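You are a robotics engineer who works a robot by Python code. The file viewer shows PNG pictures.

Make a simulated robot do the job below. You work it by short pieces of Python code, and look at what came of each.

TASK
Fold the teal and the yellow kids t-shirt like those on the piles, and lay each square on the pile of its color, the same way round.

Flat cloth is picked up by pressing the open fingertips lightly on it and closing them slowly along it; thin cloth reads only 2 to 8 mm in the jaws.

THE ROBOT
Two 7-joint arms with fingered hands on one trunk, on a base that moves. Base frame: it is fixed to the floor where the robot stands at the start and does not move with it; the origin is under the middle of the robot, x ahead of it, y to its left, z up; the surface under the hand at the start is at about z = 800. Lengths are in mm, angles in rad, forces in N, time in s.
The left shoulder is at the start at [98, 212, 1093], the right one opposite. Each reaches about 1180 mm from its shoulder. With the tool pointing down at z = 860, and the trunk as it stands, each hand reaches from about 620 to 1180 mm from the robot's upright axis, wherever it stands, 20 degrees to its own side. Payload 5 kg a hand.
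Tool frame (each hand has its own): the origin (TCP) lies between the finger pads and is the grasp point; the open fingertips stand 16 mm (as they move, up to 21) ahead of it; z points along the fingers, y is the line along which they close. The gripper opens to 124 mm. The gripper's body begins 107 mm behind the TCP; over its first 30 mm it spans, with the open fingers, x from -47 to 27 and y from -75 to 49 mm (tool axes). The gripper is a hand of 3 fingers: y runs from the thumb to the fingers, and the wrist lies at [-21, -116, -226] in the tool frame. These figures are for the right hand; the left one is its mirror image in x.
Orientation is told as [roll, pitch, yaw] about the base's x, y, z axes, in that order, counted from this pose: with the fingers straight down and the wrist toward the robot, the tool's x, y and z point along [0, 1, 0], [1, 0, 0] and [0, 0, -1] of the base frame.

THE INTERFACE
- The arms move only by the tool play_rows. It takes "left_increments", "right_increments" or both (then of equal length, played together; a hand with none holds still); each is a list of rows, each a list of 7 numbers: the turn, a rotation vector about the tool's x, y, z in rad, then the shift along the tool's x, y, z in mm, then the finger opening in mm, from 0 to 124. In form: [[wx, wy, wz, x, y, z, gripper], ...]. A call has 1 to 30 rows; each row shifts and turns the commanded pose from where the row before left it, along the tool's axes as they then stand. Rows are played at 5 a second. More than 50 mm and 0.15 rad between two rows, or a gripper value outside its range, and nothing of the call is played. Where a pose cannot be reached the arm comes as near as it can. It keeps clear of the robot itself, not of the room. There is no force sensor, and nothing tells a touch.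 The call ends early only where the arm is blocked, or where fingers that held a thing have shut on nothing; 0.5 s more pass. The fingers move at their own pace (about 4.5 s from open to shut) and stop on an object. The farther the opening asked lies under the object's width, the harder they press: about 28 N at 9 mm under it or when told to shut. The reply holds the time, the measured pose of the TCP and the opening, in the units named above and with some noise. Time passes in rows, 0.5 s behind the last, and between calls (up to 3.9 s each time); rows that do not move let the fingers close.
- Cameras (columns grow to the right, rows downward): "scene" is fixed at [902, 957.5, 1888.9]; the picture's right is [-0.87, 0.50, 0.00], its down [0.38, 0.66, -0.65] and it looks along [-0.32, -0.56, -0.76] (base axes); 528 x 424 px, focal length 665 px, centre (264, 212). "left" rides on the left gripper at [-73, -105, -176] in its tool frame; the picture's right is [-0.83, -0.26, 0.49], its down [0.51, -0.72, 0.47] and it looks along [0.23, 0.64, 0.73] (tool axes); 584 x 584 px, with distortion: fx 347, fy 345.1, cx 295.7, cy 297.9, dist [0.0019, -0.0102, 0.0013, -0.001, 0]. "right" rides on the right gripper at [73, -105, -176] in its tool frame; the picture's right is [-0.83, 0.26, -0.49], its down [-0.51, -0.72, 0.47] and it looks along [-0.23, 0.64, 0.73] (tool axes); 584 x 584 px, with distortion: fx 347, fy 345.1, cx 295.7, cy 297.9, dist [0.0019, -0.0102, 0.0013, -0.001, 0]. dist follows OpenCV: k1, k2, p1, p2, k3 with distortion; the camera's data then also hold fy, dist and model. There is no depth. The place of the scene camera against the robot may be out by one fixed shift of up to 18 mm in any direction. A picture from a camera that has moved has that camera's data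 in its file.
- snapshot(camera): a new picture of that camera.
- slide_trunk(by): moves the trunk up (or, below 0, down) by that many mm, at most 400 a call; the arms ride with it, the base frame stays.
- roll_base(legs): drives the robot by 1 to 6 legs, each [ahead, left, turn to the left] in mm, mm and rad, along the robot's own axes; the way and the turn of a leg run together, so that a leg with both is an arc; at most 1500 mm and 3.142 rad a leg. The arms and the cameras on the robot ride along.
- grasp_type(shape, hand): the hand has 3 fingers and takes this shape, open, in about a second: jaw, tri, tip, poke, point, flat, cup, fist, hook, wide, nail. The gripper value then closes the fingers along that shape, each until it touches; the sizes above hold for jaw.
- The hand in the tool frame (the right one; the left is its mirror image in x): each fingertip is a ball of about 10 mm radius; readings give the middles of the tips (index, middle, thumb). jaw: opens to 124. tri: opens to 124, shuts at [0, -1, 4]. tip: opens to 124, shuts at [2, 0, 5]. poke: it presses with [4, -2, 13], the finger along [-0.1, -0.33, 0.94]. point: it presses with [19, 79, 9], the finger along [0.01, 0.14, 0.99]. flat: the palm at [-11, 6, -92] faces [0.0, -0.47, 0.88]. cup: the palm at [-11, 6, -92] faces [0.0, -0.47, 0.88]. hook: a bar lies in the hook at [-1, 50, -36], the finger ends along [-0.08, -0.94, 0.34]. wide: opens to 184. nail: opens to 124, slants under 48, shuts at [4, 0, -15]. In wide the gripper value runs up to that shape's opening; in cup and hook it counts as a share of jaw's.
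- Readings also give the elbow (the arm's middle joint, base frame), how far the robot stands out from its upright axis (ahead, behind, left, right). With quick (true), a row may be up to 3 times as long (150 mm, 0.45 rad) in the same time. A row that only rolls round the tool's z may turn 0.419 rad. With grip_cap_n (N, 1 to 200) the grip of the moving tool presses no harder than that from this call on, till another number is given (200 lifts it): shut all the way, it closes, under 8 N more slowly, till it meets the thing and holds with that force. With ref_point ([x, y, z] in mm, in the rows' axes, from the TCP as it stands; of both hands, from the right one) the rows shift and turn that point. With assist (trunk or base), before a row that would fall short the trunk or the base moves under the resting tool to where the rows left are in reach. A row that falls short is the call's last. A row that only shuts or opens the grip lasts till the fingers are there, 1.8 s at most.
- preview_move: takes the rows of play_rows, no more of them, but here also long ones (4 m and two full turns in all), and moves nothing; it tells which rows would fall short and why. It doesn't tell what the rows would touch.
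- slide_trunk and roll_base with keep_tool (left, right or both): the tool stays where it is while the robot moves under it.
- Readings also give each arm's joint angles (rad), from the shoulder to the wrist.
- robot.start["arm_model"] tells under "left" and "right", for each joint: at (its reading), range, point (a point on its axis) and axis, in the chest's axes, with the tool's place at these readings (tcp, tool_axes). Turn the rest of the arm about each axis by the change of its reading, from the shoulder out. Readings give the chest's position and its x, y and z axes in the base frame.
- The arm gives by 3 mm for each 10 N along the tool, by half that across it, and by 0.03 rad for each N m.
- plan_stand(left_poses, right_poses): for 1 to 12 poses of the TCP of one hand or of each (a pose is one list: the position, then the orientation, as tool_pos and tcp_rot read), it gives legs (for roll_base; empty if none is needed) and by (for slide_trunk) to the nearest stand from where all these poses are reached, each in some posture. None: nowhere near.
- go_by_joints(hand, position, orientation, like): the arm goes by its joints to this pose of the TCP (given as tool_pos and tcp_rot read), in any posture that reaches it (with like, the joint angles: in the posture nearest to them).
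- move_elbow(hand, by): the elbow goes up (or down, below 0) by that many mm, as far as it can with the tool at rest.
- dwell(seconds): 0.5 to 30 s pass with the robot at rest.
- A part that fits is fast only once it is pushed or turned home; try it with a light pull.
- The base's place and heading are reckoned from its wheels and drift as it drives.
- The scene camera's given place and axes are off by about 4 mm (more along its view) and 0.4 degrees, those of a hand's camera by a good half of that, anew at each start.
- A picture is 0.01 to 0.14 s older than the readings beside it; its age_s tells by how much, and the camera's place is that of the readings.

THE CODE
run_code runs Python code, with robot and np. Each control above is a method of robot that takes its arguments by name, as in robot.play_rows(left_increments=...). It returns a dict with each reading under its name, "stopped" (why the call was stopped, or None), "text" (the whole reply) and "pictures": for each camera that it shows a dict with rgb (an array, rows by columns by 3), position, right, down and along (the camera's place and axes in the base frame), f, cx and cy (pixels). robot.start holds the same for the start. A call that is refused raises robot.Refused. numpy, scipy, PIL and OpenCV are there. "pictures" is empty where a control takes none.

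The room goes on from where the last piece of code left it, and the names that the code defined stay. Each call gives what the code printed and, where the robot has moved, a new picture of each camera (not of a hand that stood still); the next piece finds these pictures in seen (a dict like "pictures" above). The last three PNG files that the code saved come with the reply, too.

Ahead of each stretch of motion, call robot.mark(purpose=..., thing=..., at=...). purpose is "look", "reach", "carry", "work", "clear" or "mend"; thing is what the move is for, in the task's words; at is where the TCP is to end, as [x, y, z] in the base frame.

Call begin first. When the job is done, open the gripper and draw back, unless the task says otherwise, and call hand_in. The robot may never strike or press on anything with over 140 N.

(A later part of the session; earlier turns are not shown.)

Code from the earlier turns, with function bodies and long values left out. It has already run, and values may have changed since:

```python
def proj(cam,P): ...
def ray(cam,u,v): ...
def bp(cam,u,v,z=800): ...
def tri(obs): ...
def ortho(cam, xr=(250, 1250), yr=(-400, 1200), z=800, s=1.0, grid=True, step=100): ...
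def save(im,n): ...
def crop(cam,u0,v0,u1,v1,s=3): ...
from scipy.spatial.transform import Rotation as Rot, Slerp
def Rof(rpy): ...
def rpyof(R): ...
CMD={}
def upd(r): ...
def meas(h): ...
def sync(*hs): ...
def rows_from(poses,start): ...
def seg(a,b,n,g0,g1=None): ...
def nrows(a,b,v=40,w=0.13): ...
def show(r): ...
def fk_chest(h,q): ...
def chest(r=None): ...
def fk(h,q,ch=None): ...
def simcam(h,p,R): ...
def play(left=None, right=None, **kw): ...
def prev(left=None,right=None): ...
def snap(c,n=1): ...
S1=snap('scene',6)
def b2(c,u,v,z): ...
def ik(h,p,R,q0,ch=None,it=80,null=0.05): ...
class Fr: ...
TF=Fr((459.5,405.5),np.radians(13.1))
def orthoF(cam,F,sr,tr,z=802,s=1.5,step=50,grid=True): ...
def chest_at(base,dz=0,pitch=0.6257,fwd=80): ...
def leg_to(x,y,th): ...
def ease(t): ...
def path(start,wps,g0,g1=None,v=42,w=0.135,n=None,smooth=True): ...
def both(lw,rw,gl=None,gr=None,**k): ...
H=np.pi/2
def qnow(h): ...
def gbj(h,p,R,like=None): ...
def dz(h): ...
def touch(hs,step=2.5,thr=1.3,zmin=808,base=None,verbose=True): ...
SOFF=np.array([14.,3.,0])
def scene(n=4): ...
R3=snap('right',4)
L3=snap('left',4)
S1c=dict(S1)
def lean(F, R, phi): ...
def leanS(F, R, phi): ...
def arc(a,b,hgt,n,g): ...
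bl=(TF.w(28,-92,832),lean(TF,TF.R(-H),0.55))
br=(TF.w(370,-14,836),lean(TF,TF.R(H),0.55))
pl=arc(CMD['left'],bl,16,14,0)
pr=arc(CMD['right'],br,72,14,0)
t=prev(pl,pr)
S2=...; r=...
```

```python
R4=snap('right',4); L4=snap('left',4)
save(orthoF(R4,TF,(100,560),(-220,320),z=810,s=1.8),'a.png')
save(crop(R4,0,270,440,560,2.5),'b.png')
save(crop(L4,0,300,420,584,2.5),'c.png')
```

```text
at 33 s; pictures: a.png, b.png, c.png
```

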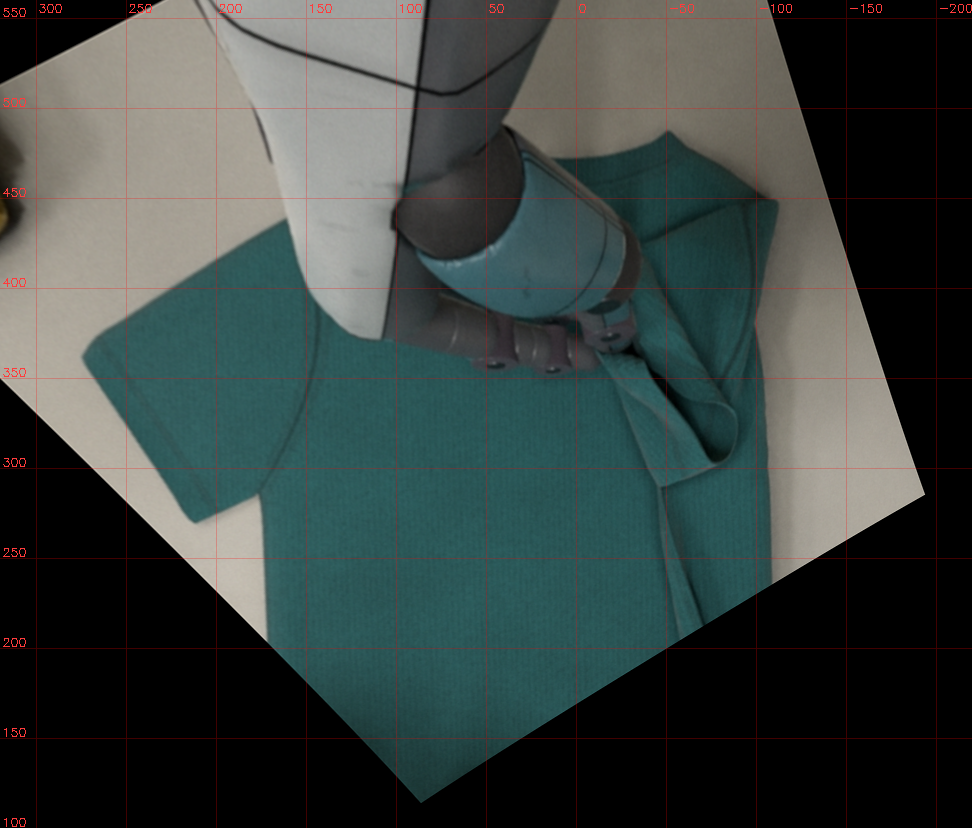

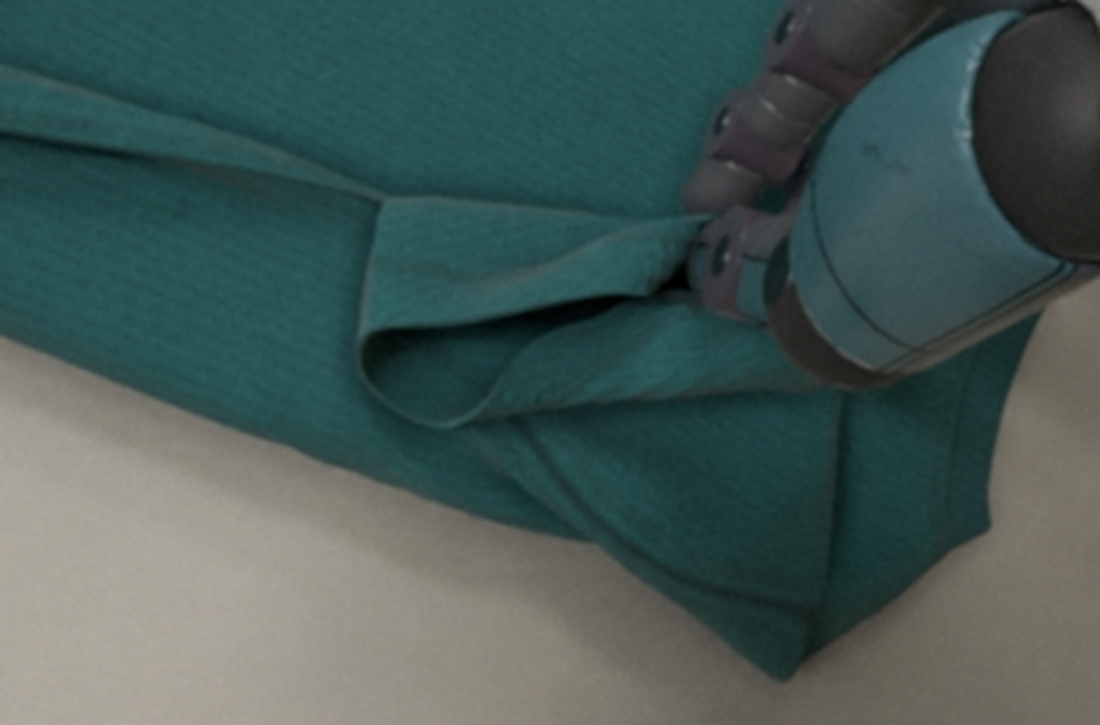

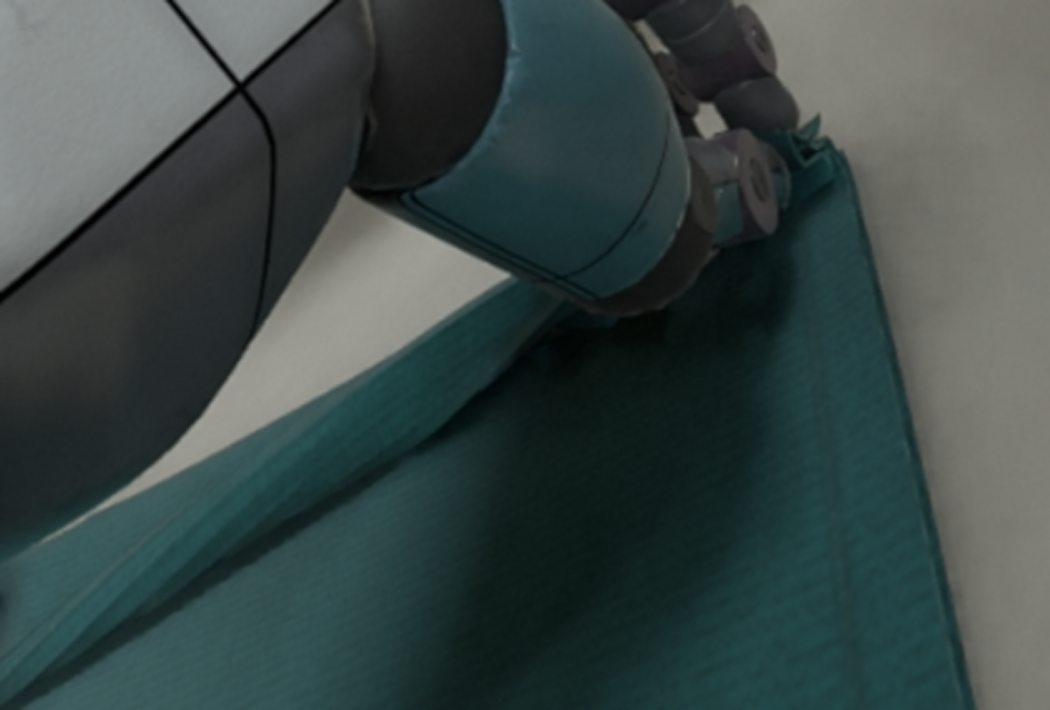

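```python
robot.mark(purpose='clear',thing='teal t-shirt',at=TF.w(370,60,900).tolist())
l1=(TF.w(28,-86,833),CMD['left'][1]); r1=(TF.w(370,-6,838),CMD['right'][1])
pl=seg(CMD['left'],l1,5,0,22); pr=seg(CMD['right'],r1,5,0,22)
l2=(TF.w(28,-30,833),lean(TF,TF.R(-H),0.35)); r2=(TF.w(370,55,836),lean(TF,TF.R(H),0.2))
pl+=seg(l1,l2,5,22); pr+=seg(r1,r2,5,22)
l3=(TF.w(40,0,900),TF.R(-H)); r3=(TF.w(360,75,905),TF.R(H))
pl+=seg(l2,l3,4,22); pr+=seg(r2,r3,4,22)
t=prev(pl,pr); print(t)
if t.startswith('every'):
    r=play(pl,pr); show(r)
    S2=scene(); R4=snap('right',4); L4=snap('left',4)
    save(np.hstack([orthoF(S2,TF,(-50,540),(-200,300),z=807,s=1.4),orthoF(R4,TF,(-50,540),(-200,300),z=807,s=1.4)]),'a.png')
```

```text
every row is in reach
left fingertips at the last pose, as now bent (base frame): [[491.0, 400.0, 895.0], [515.0, 409.0, 897.0], [497.0, 417.0, 899.0]]
right fingertips at the last pose, as now bent (base frame): [[780.0, 569.0, 900.0], [806.0, 569.0, 903.0], [792.0, 555.0, 904.0]]
t 36.0 stopped None base [-30.6, 293.6, 0.226] chest [10.3, 301.8, 1299.9]
left [498.2, 414.8, 900.3] [-0.002, 0.002, -1.335] gap 21.1 q [1.576, 0.787, -1.497, 2.053, 1.47, -0.909, -0.382] el [239.0, 894.0, 1160.0]
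right [791.9, 559.4, 904.8] [-0.004, 0.0, 1.803] gap 20.0 q [1.751, 0.244, -1.546, 0.929, 1.984, -1.058, -1.072] el [546.0, 125.8, 1196.8]
at 36 s; pictures: scene, right, left, a.png
```

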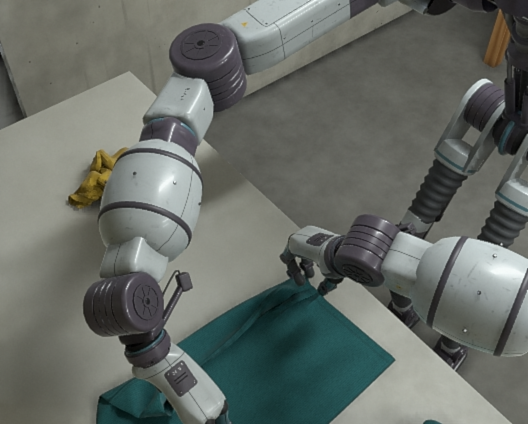

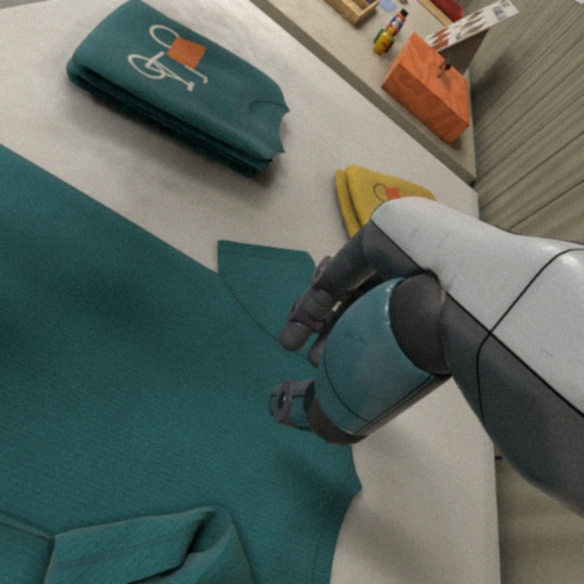

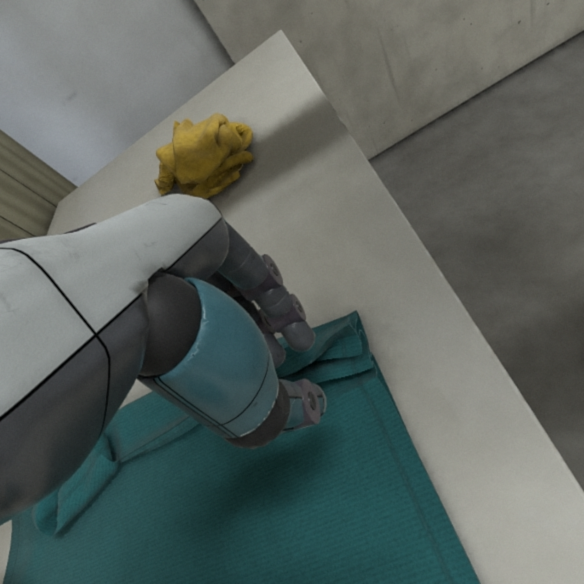

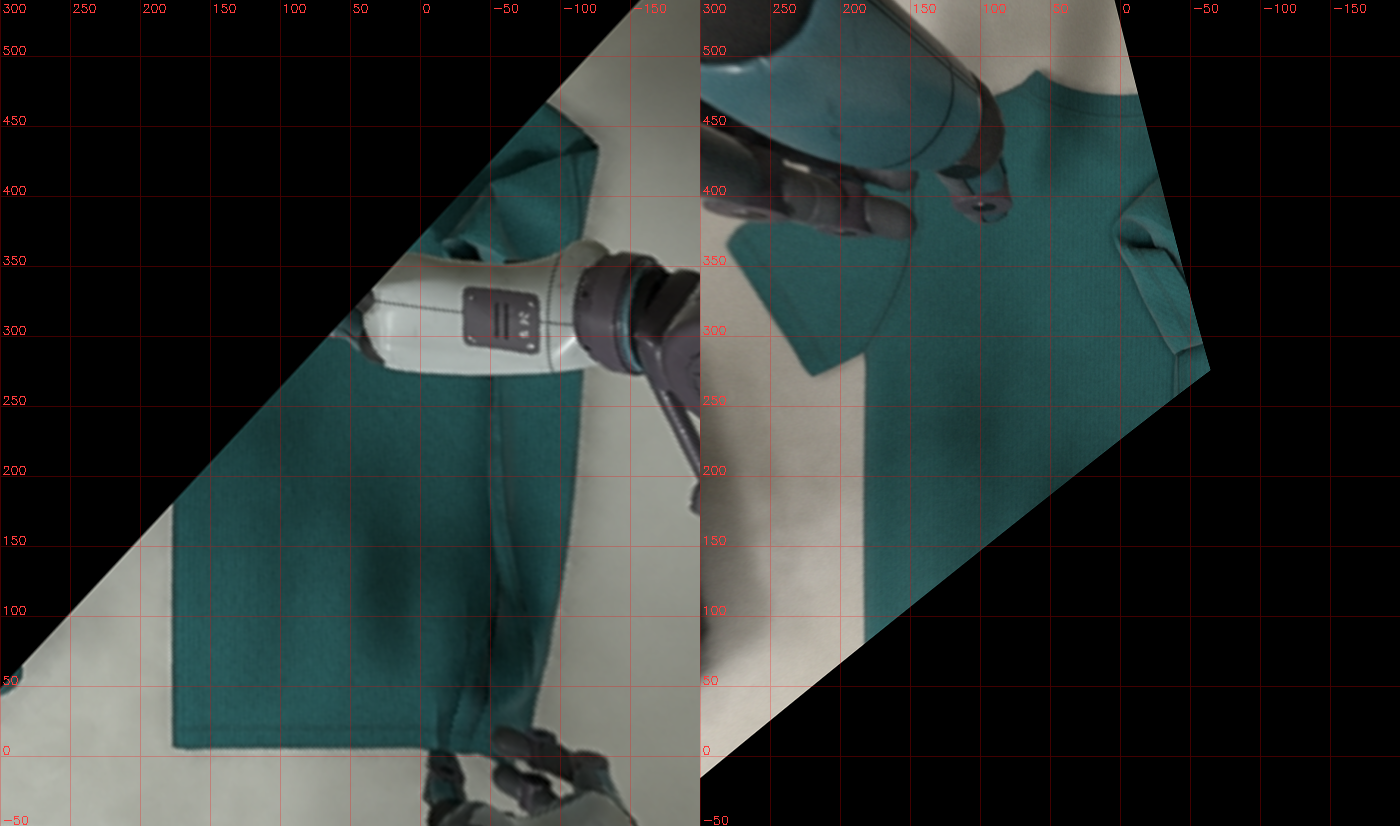

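```python
save(crop(L4,250,290,410,420,7),'a.png')
save(orthoF(L4,TF,(-40,480),(-170,130),z=810,s=2.0),'b.png')
save(np.hstack([crop(S2,80,340,200,424,6),crop(R4,0,480,270,584,6)[:504,:900]]),'c.png')
```

```text
at 36 s; pictures: a.png, b.png, c.png
```

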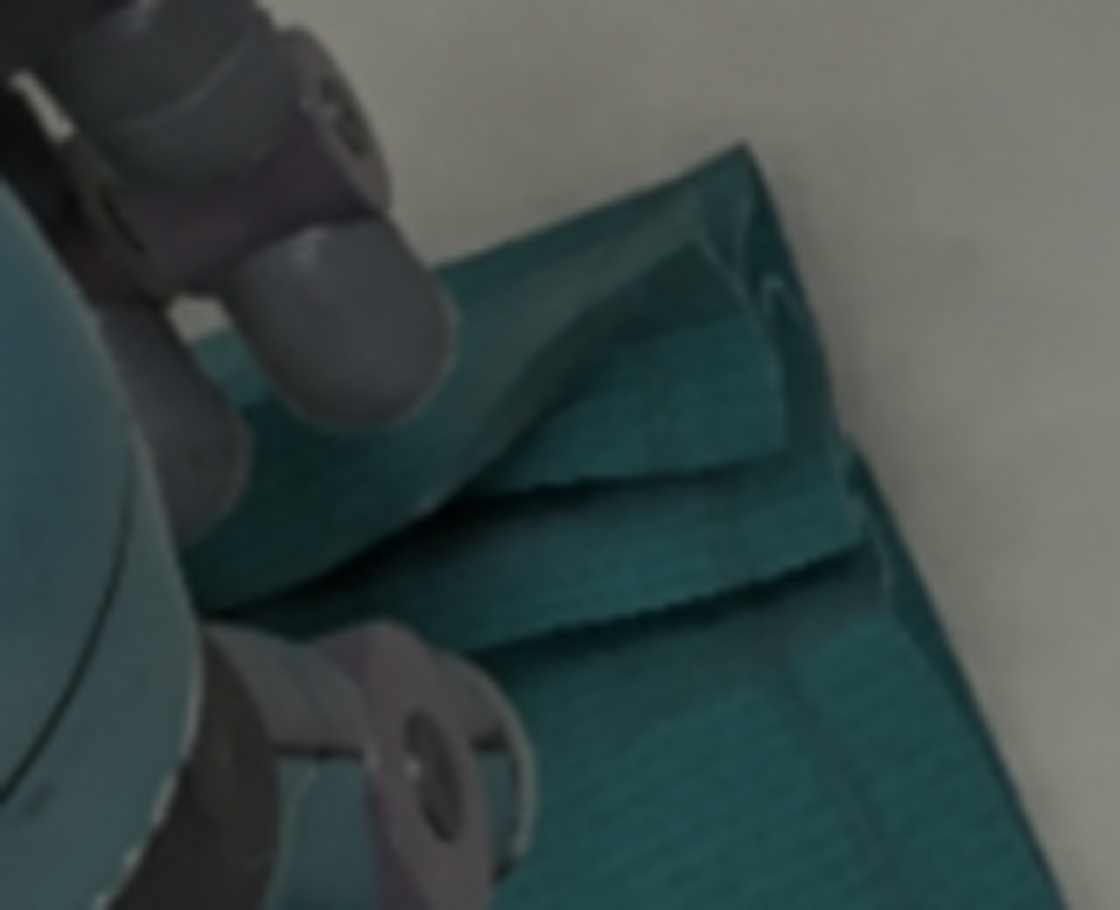

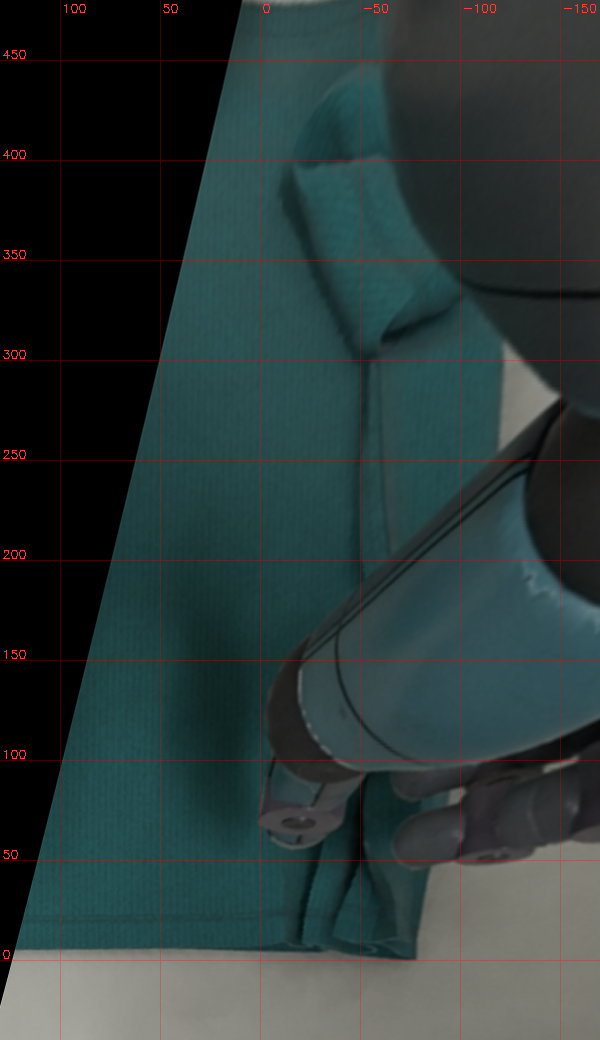

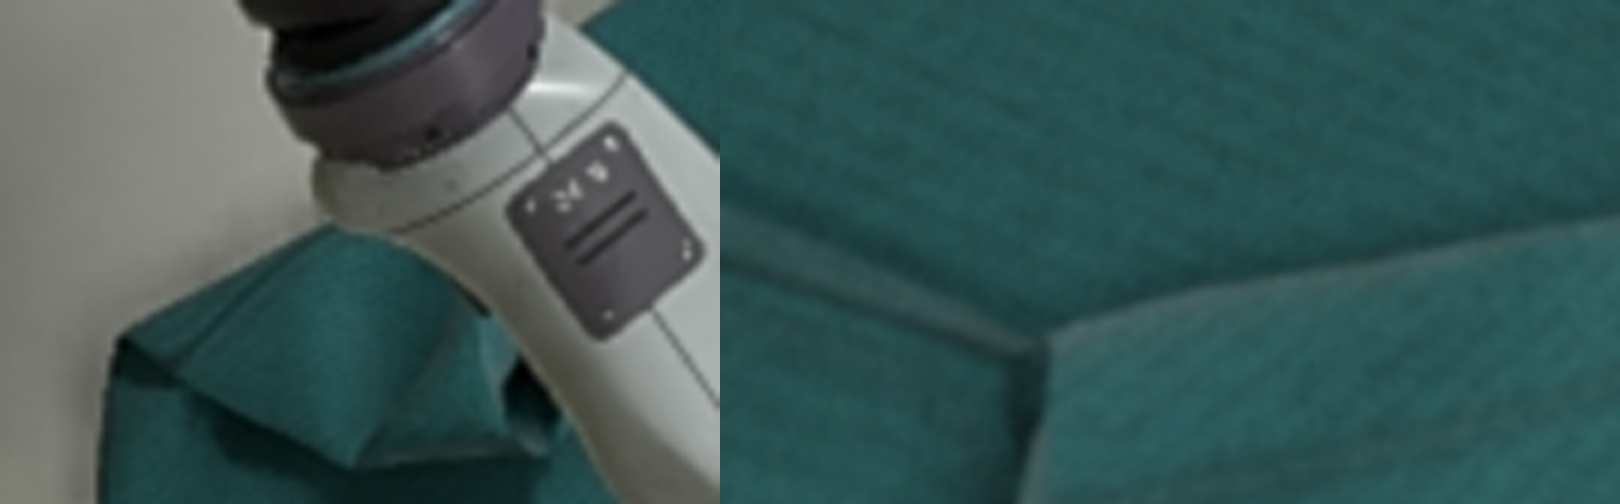

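```python
robot.mark(purpose='mend',thing='teal t-shirt',at=TF.w(375,-15,885).tolist())
pl,pr=both([(TF.w(22,-73,855),TF.R(-H))],[(TF.w(385,-10,885),TF.R(H))],17,22,v=25)
r=play(pl,pr); show(r)
S2=scene(); R4=snap('right',4); L4=snap('left',4)
save(crop(R4,100,280,400,560,4),'a.png'); save(crop(L4,220,280,400,460,6),'b.png'); save(orthoF(R4,TF,(230,520),(-150,100),z=815,s=3.5,step=25),'c.png')
```

```text
t 37.4 stopped None base [-30.5, 293.6, 0.226] chest [11.0, 302.0, 1299.0]
left [497.2, 339.0, 855.5] [-0.003, 0.002, -1.344] gap 16.6 q [1.532, 0.637, -1.552, 2.007, 1.314, -0.876, -0.25] el [284.0, 845.1, 1124.9]
right [836.5, 482.9, 885.5] [-0.004, -0.002, 1.803] gap 20.0 q [1.726, 0.298, -1.515, 0.829, 2.026, -1.126, -1.229] el [545.1, 99.9, 1186.0]
at 38 s; pictures: scene, right, left, a.png, b.png, c.png
```

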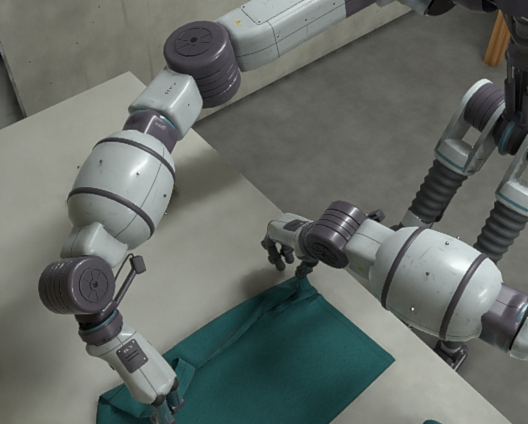

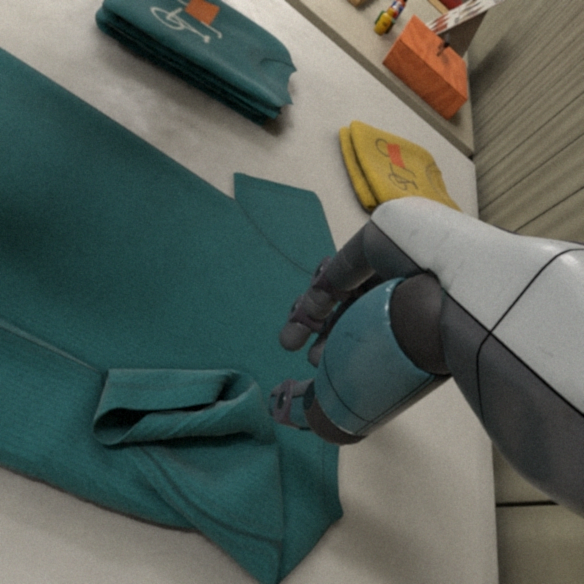

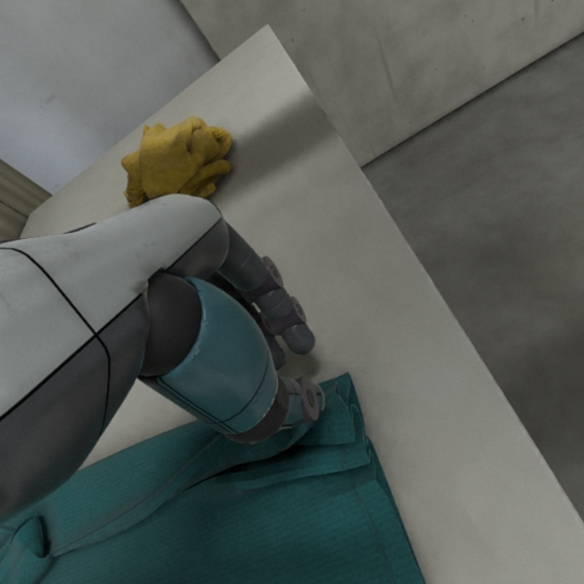

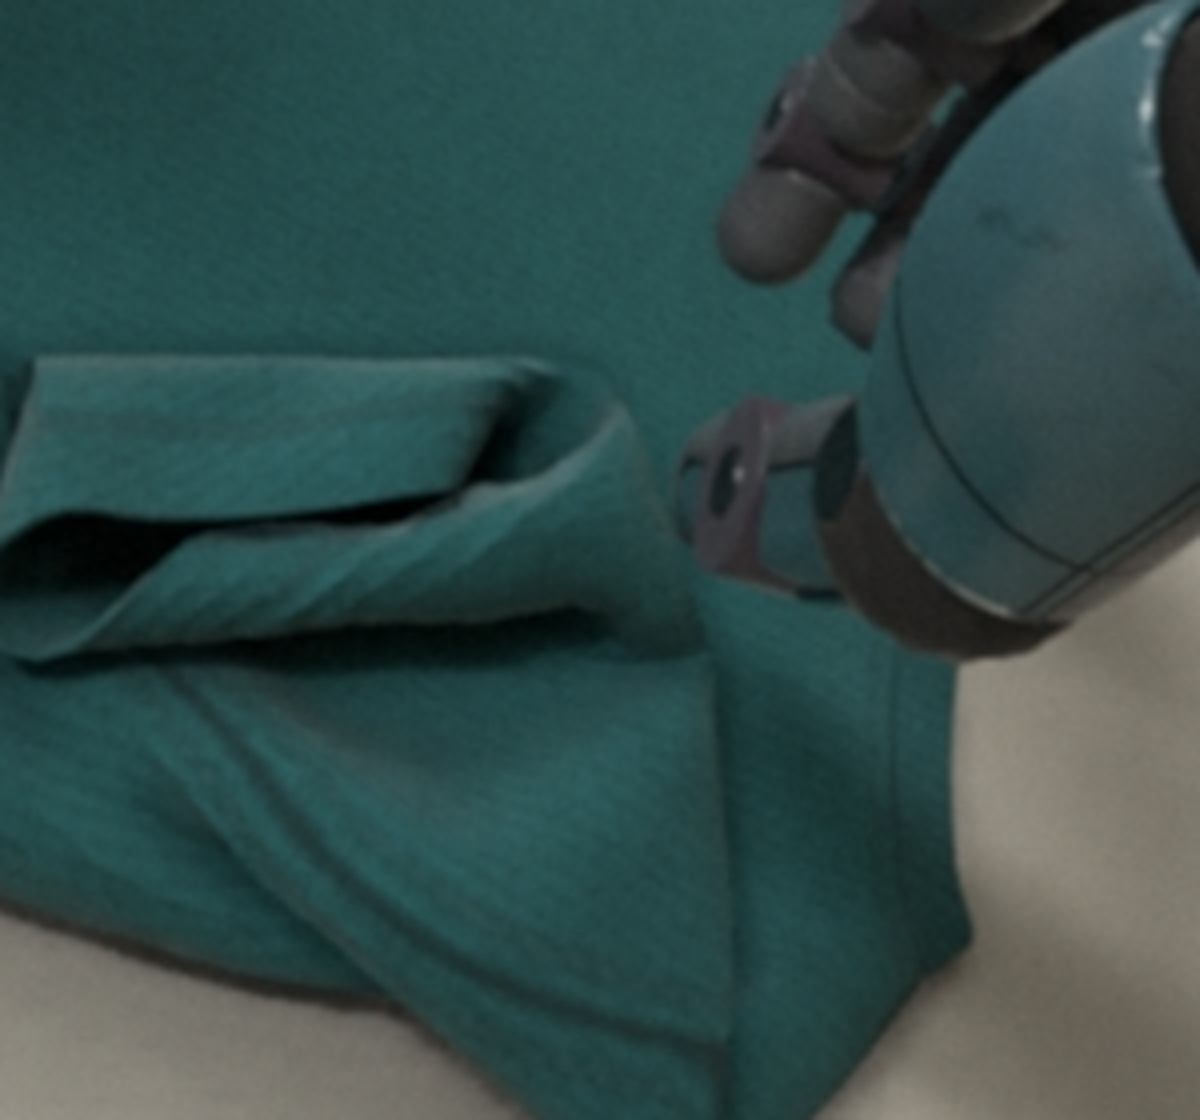

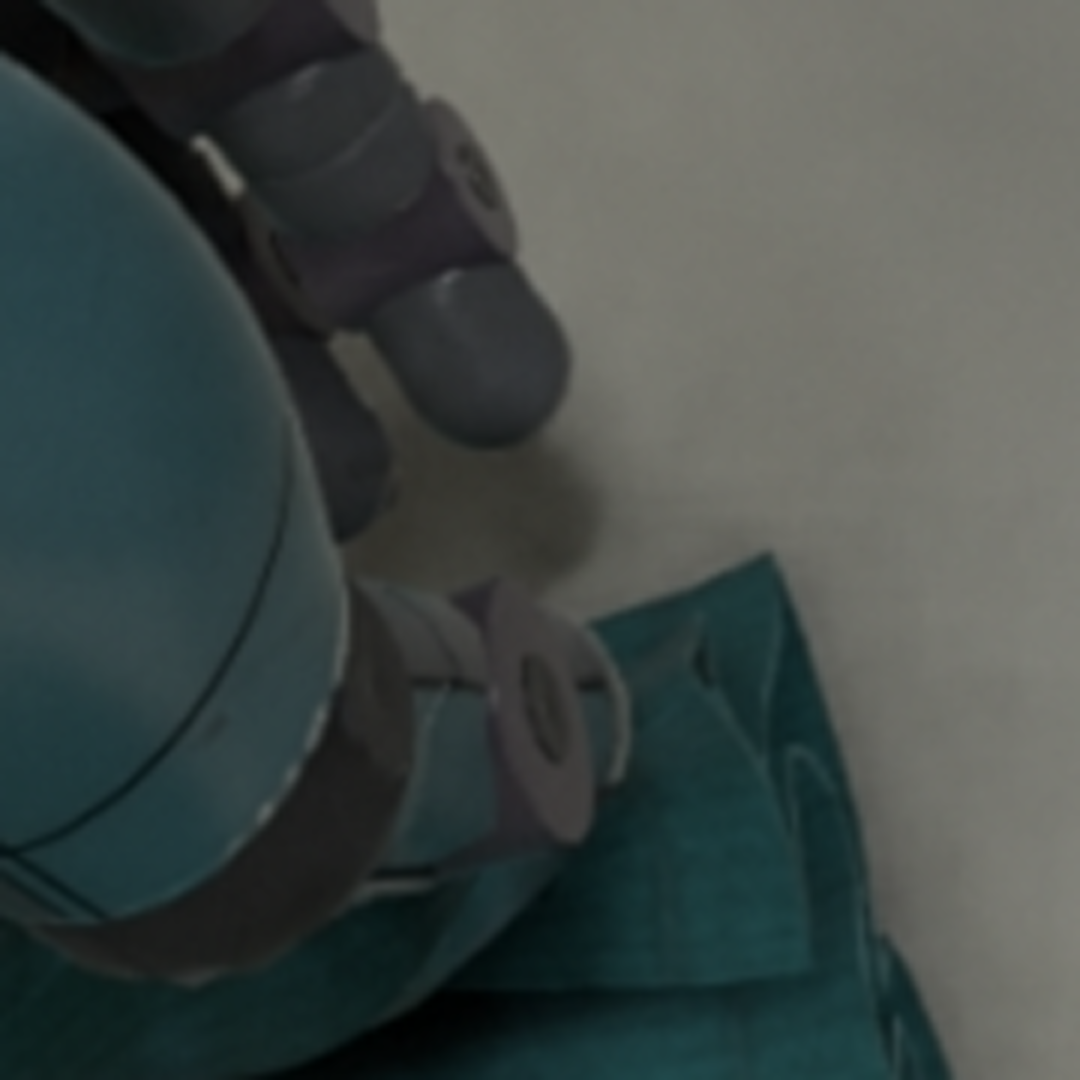

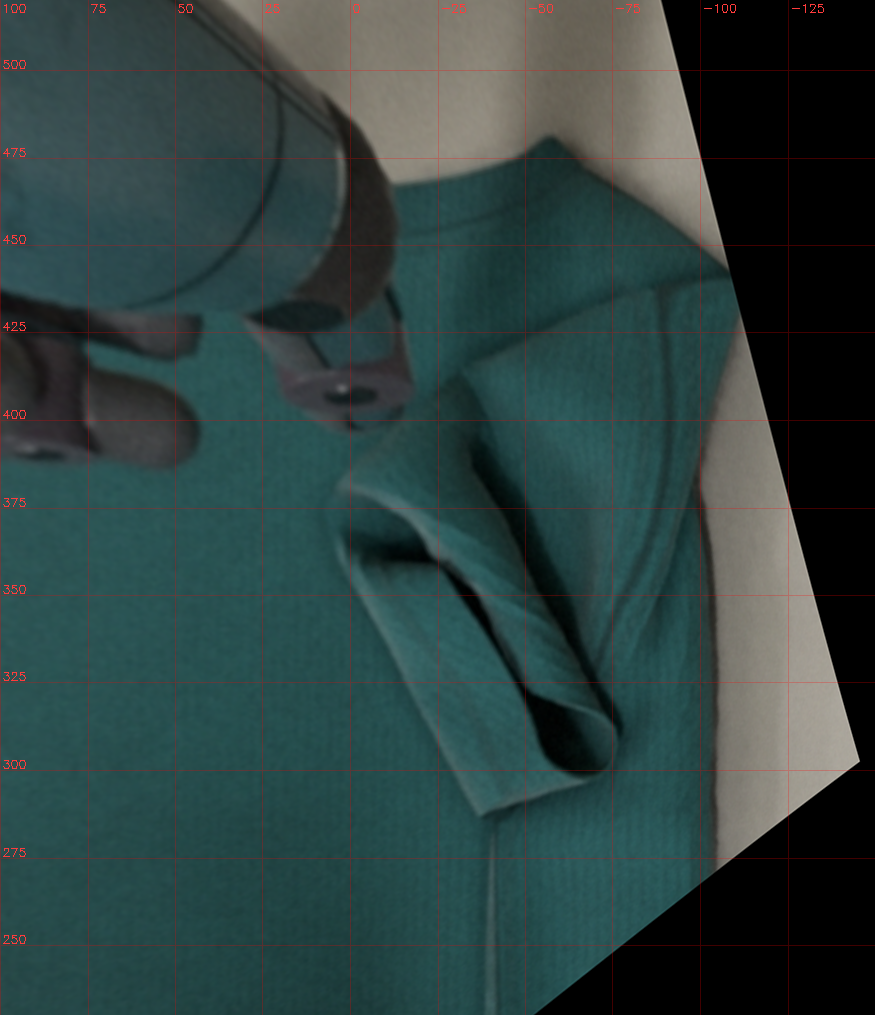

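```python
HIST=[]
def look(n=4):
    global S_,L_,R_
    S_=scene(n); L_=snap('left',n); R_=snap('right',n); HIST.append((S_,L_,R_)); return len(HIST)-1
Rp=simcam('right',np.array([791.9, 559.4, 904.8]),Rof([-0.004, 0.0, 1.803]))
Lp=simcam('left',np.array([498.2, 414.8, 900.3]),Rof([-0.002, 0.002, -1.335]))
def tF(obs,F=None):
    F=F or TF; P,e=tri(obs); return np.r_[F.l(P),P[2]].round(1),np.round(e,1)
print('pit',tF([(Rp,53,536),(R4,108,369)]))
print('slit',tF([(Rp,186,562),(R4,216,402)]))
print('notch',tF([(Rp,207,514),(R4,232,372)]))
print('slBotL',tF([(Rp,218,240),(R4,234,173)]))
print('hem corner',tF([(Lp,250+745/7,290+143/7),(L4,220+770/6,280+552/6)]))
print('seam',tF([(Lp,250+695/7,290+240/7),(L4,220+690/6,280+672/6)]))
print('pleat',tF([(Lp,250+785/7,290+452/7),(L4,220+810/6,280+970/6)]))
save(crop(S2,90,330,220,424,8),'a.png')
```

```text
pit (array([287. , -38.1, 818.7]), array([0., 0.]))
slit (array([358.5, -29. , 826.9]), array([0.9, 0.9]))
notch (array([360.7,  -2.9, 824.3]), array([1., 1.]))
slBotL (array([271.3, 226.6, 801. ]), array([0.4, 0.4]))
hem corner (array([  1.4, -81.3, 802.4]), array([0.9, 0.9]))
seam (array([ 13. , -68.3, 809.3]), array([2.2, 2.2]))
pleat (array([ 12.5, -33.1, 811.8]), array([1., 1.]))
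at 38 s; pictures: a.png
```

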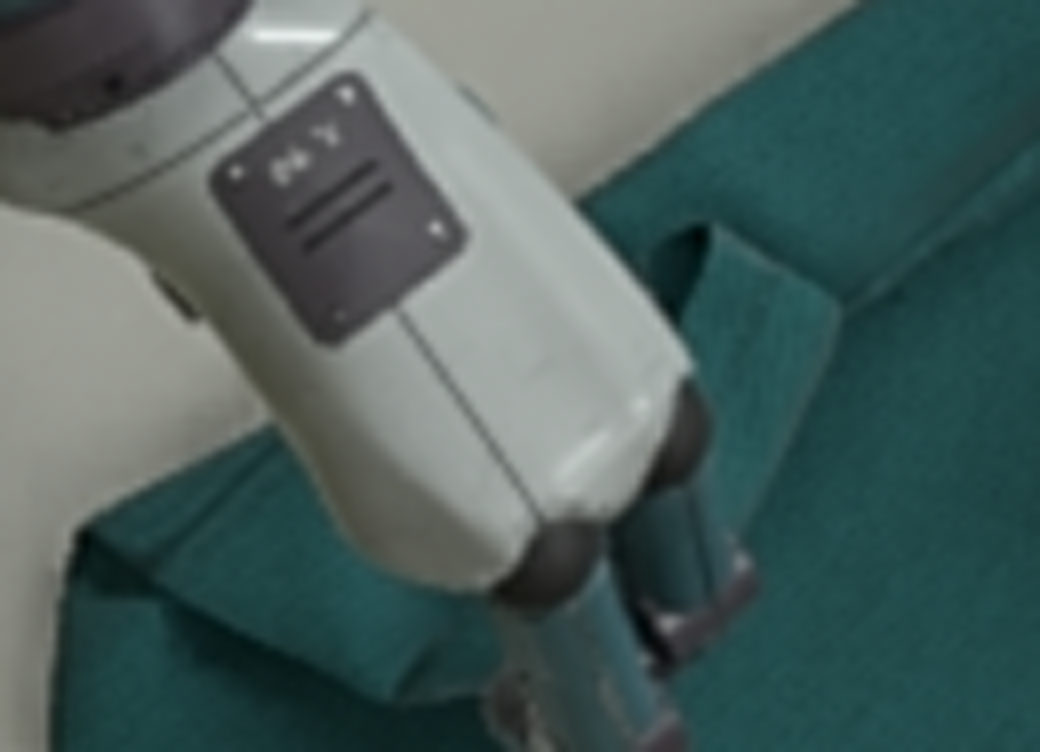

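```python
def PR(F,yaw,al=0,be=0): return F.R(yaw)@Rot.from_rotvec([al,0,0]).as_matrix()@Rot.from_rotvec([0,be,0]).as_matrix()
robot.mark(purpose='mend',thing='teal t-shirt',at=TF.w(349,-40,834).tolist())
pl,pr=both([(TF.w(21,-61,845),PR(TF,-H,0.25)),(TF.w(21,-61,829),PR(TF,-H,0.25))],[(TF.w(349,-41,862),PR(TF,2.0,-0.12)),(TF.w(349,-41,835),PR(TF,2.0,-0.12))],17,17,v=15)
r=play(pl,pr,grip_cap_n=12); print(dz('left'),dz('right'))
r=touch(['left'],step=2,zmin=822); show(r)
look(); save(np.hstack([crop(R_,160,280,380,460,4),crop(L_,220,280,400,460,4)]),'a.png')
```

```text
0.39999999999997726 0.20000000000004547
[('left', np.float64(827.0), np.float64(1.9), 15.5, [0.003, 0.248])]
t 40.0 stopped None base [-30.5, 293.7, 0.226] chest [10.5, 302.1, 1299.3]
left [493.6, 350.9, 828.9] [0.003, 0.248, -1.341] gap 15.5 q [1.585, 0.539, -1.625, 1.963, 1.227, -1.075, -0.131] el [321.0, 812.1, 1132.8]
right [807.7, 445.2, 835.4] [0.0, -0.12, 2.229] gap 16.6 q [1.648, 0.208, -1.442, 0.553, 2.124, -1.464, -1.784] el [533.0, 141.1, 1151.0]
at 40 s; pictures: scene, right, left, a.png
```

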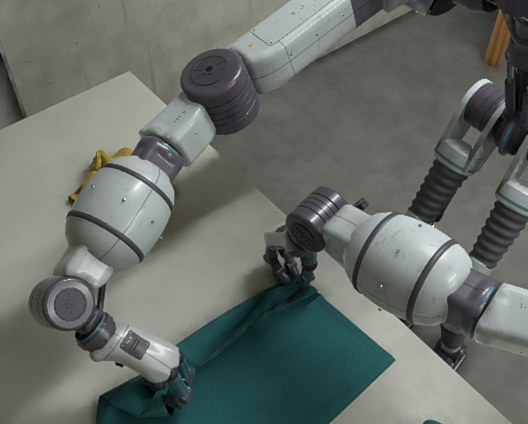

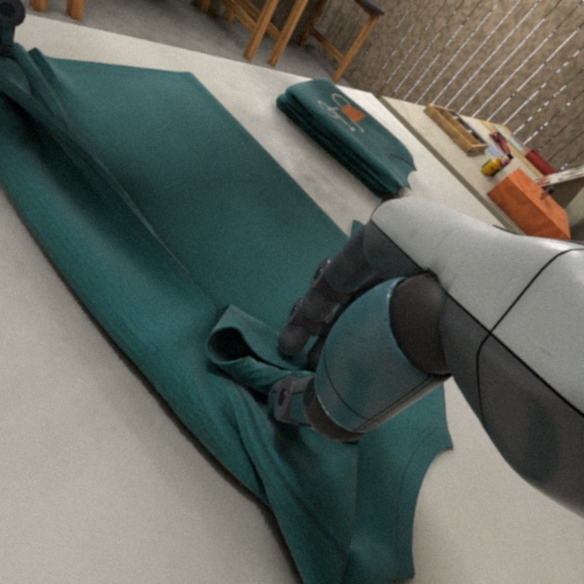

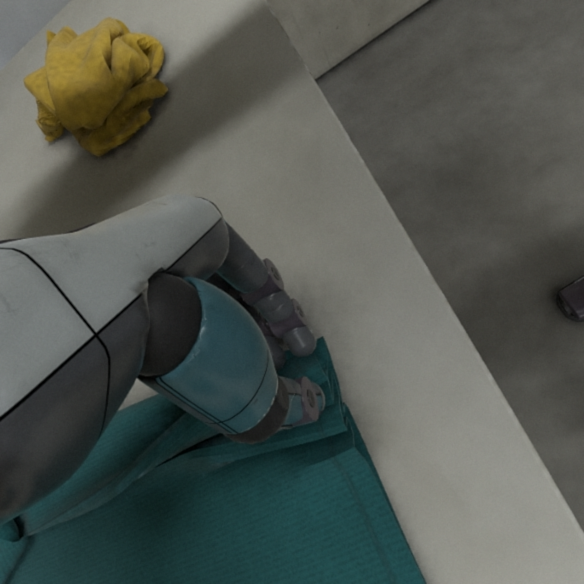

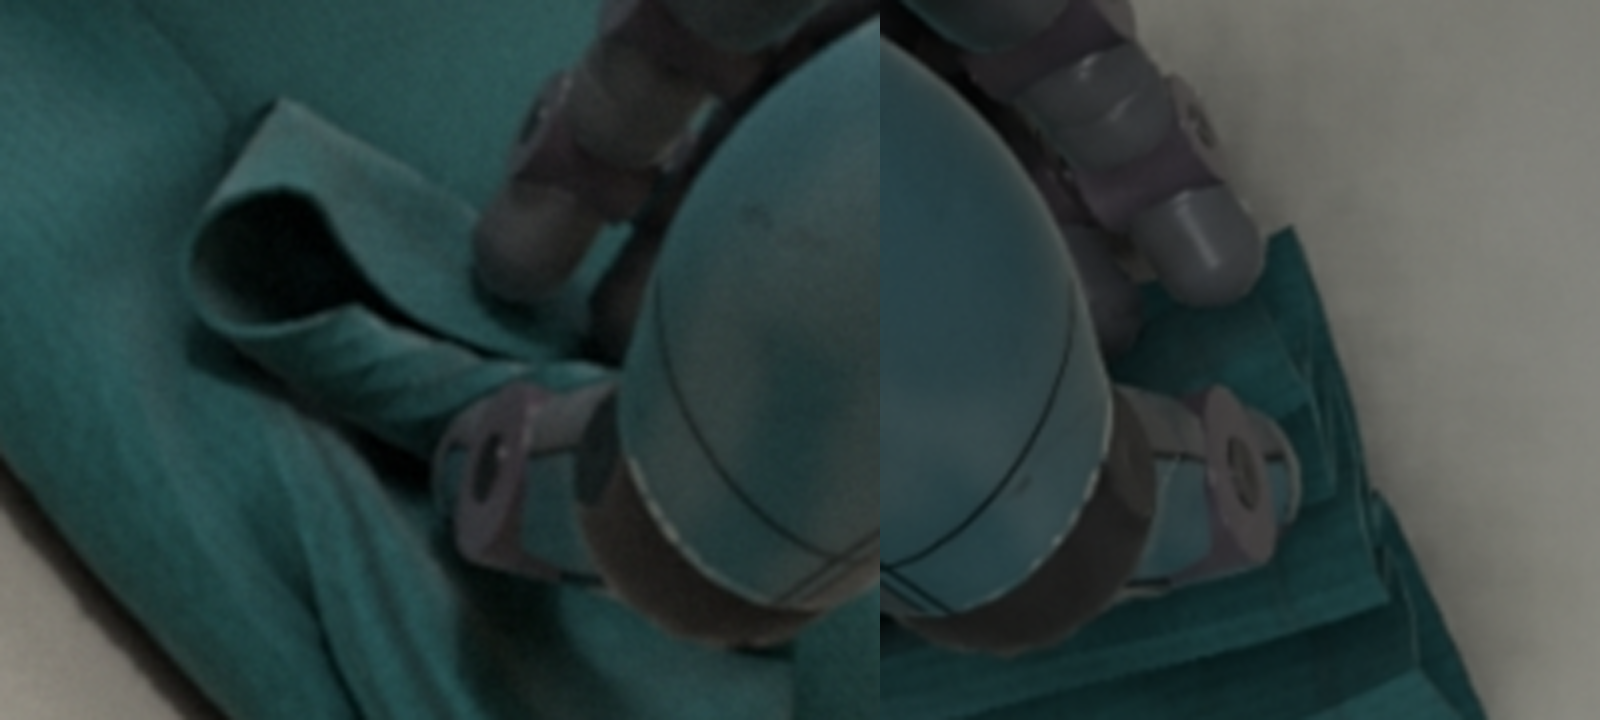

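```python
robot.mark(purpose='mend',thing='teal t-shirt',at=TF.w(23,-162,827).tolist())
pl=seg(CMD['left'],(TF.w(23,-162,826.5),CMD['left'][1]),10,17)
pr=seg(CMD['right'],CMD['right'],5,17,0)
r=play(pl,pr); show(r); print(dz('left'))
look(); save(np.hstack([crop(R_,160,280,380,460,4),crop(L_,220,280,400,460,4)]),'a.png'); save(orthoF(S_,TF,(-50,520),(-250,250),z=804,s=1.4),'b.png')
```

```text
t 42.5 stopped None base [-30.6, 293.7, 0.226] chest [10.3, 302.0, 1299.5]
left [518.4, 252.5, 829.2] [0.0, 0.248, -1.34] gap 15.5 q [1.588, 0.326, -1.625, 1.827, 1.206, -1.098, -0.049] el [375.0, 727.0, 1123.0]
right [807.7, 445.0, 835.3] [0.0, -0.12, 2.229] gap 1.1 q [1.648, 0.208, -1.442, 0.553, 2.124, -1.464, -1.784] el [533.0, 141.1, 1151.0]
2.7000000000000455
at 43 s; pictures: scene, right, left, a.png, b.png
```

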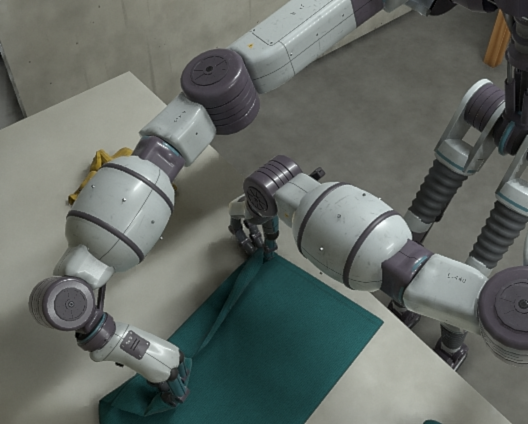

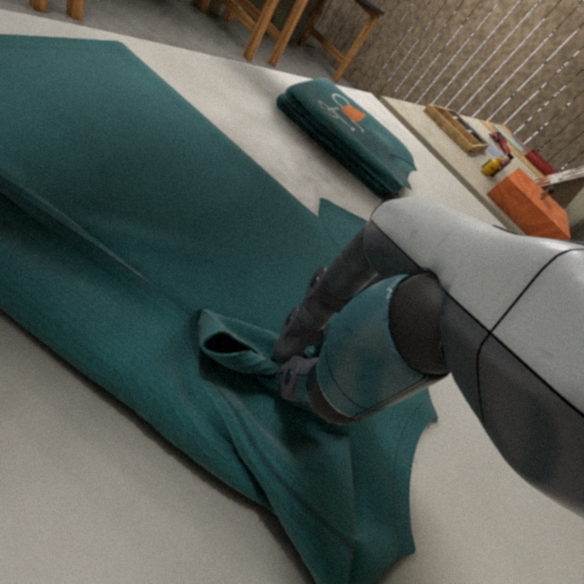

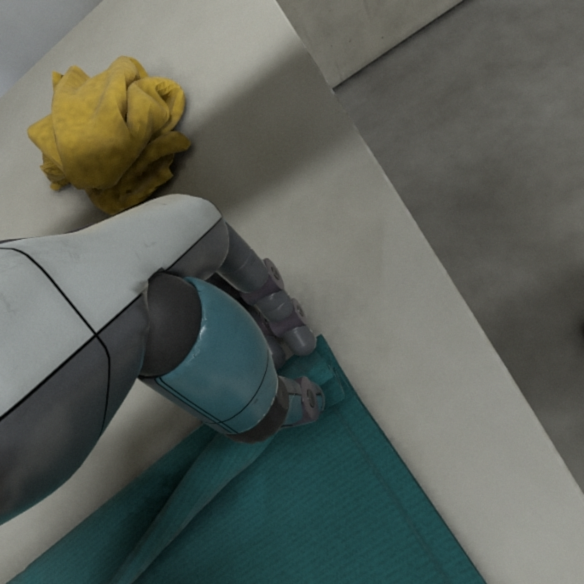

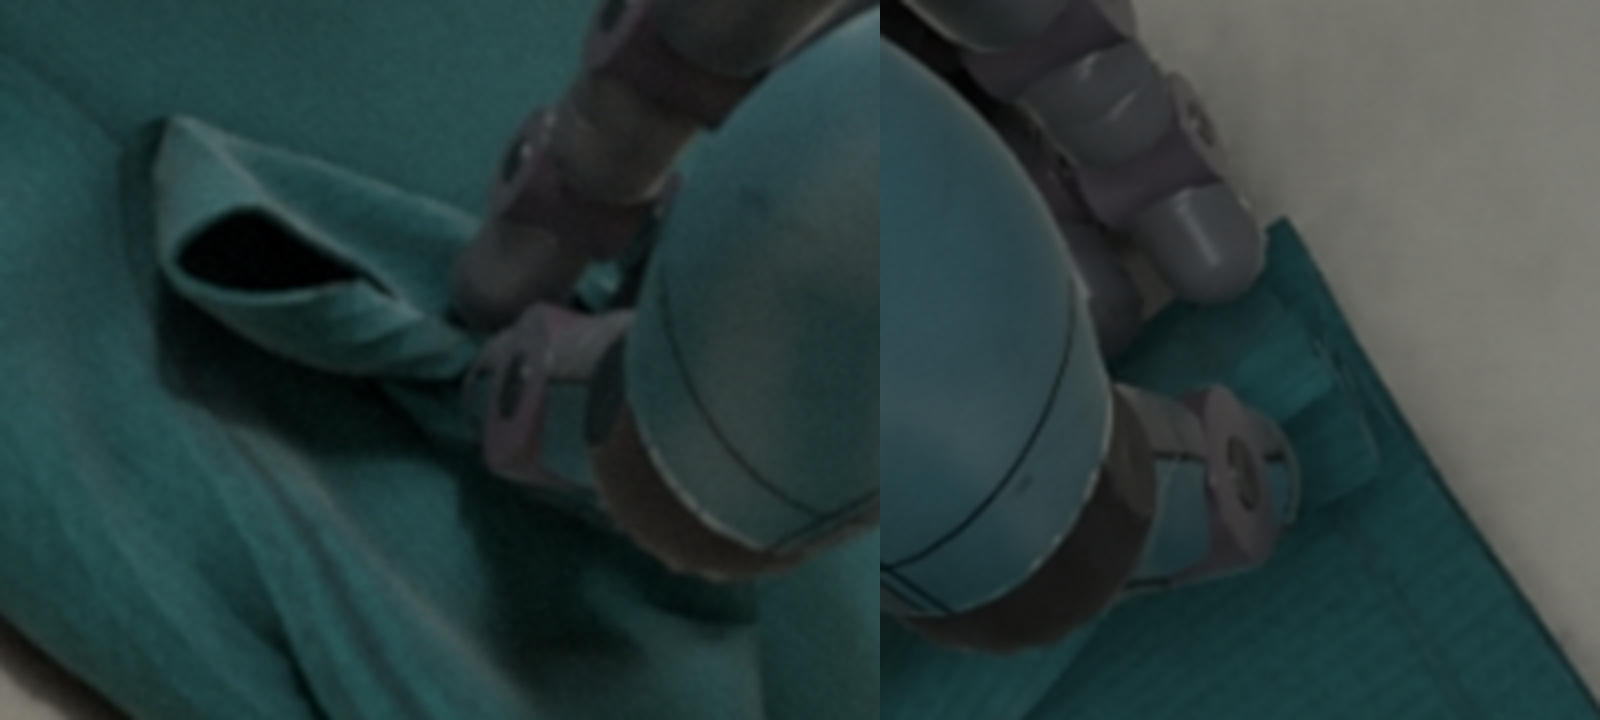

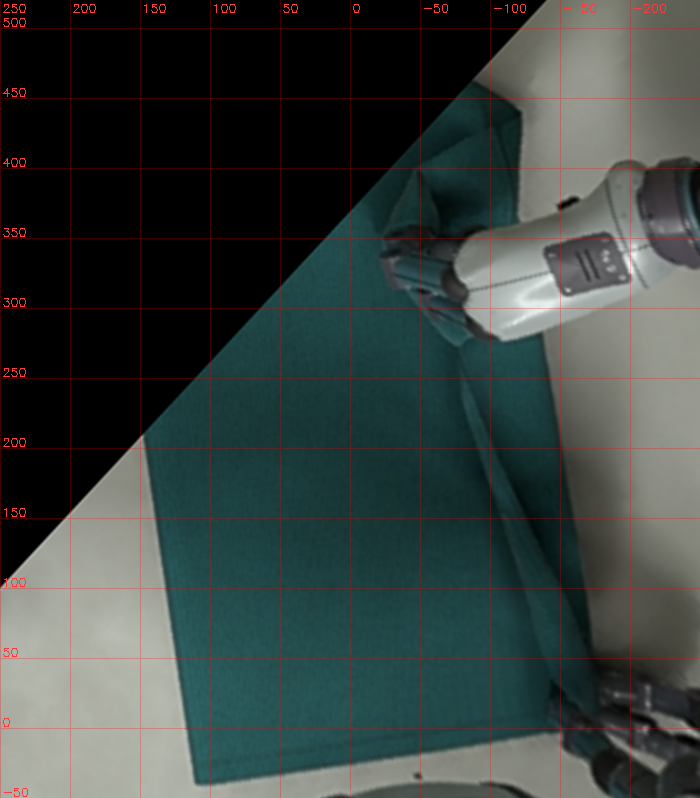

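```python
TF2=Fr(TF.w(-14,-69)[:2],TF.a+np.radians(8.2))
print(TF2.l(CMD['right'][0]),TF2.l(CMD['left'][0]))
br=(TF2.w(352,50,834),PR(TF2,1.35,0.45))
pr=arc(CMD['right'],br,22,9,0)
t=prev(None,pr); print(t)
if t.startswith('every'):
    robot.mark(purpose='mend',thing='teal t-shirt',at=br[0].tolist())
    r=play(None,pr); show(r)
    look(); save(orthoF(R_,TF2,(100,540),(-200,300),z=808,s=1.8),'a.png'); save(orthoF(S_,TF2,(-50,520),(-250,250),z=804,s=1.4),'b.png')
```

```text
[363.28238196 -24.06056847] [ 23.35722971 -97.32646002]
every row is in reach
right fingertips at the last pose, as now bent (base frame): [[760.0, 515.0, 825.0], [785.0, 517.0, 827.0], [771.0, 502.0, 835.0]]
t 44.9 stopped None base [-30.5, 293.7, 0.226] chest [10.6, 302.0, 1299.0]
left [518.8, 252.0, 829.4] [0.002, 0.244, -1.34] gap 15.5 q [1.59, 0.326, -1.625, 1.829, 1.204, -1.098, -0.047] el [375.0, 727.0, 1122.1]
right [770.4, 509.9, 834.0] [-0.005, 0.448, 1.718] gap 1.1 q [1.82, 0.171, -1.82, 0.972, 1.745, -1.117, -0.731] el [547.0, 161.0, 1217.1]
at 45 s; pictures: scene, right, a.png, b.png
```

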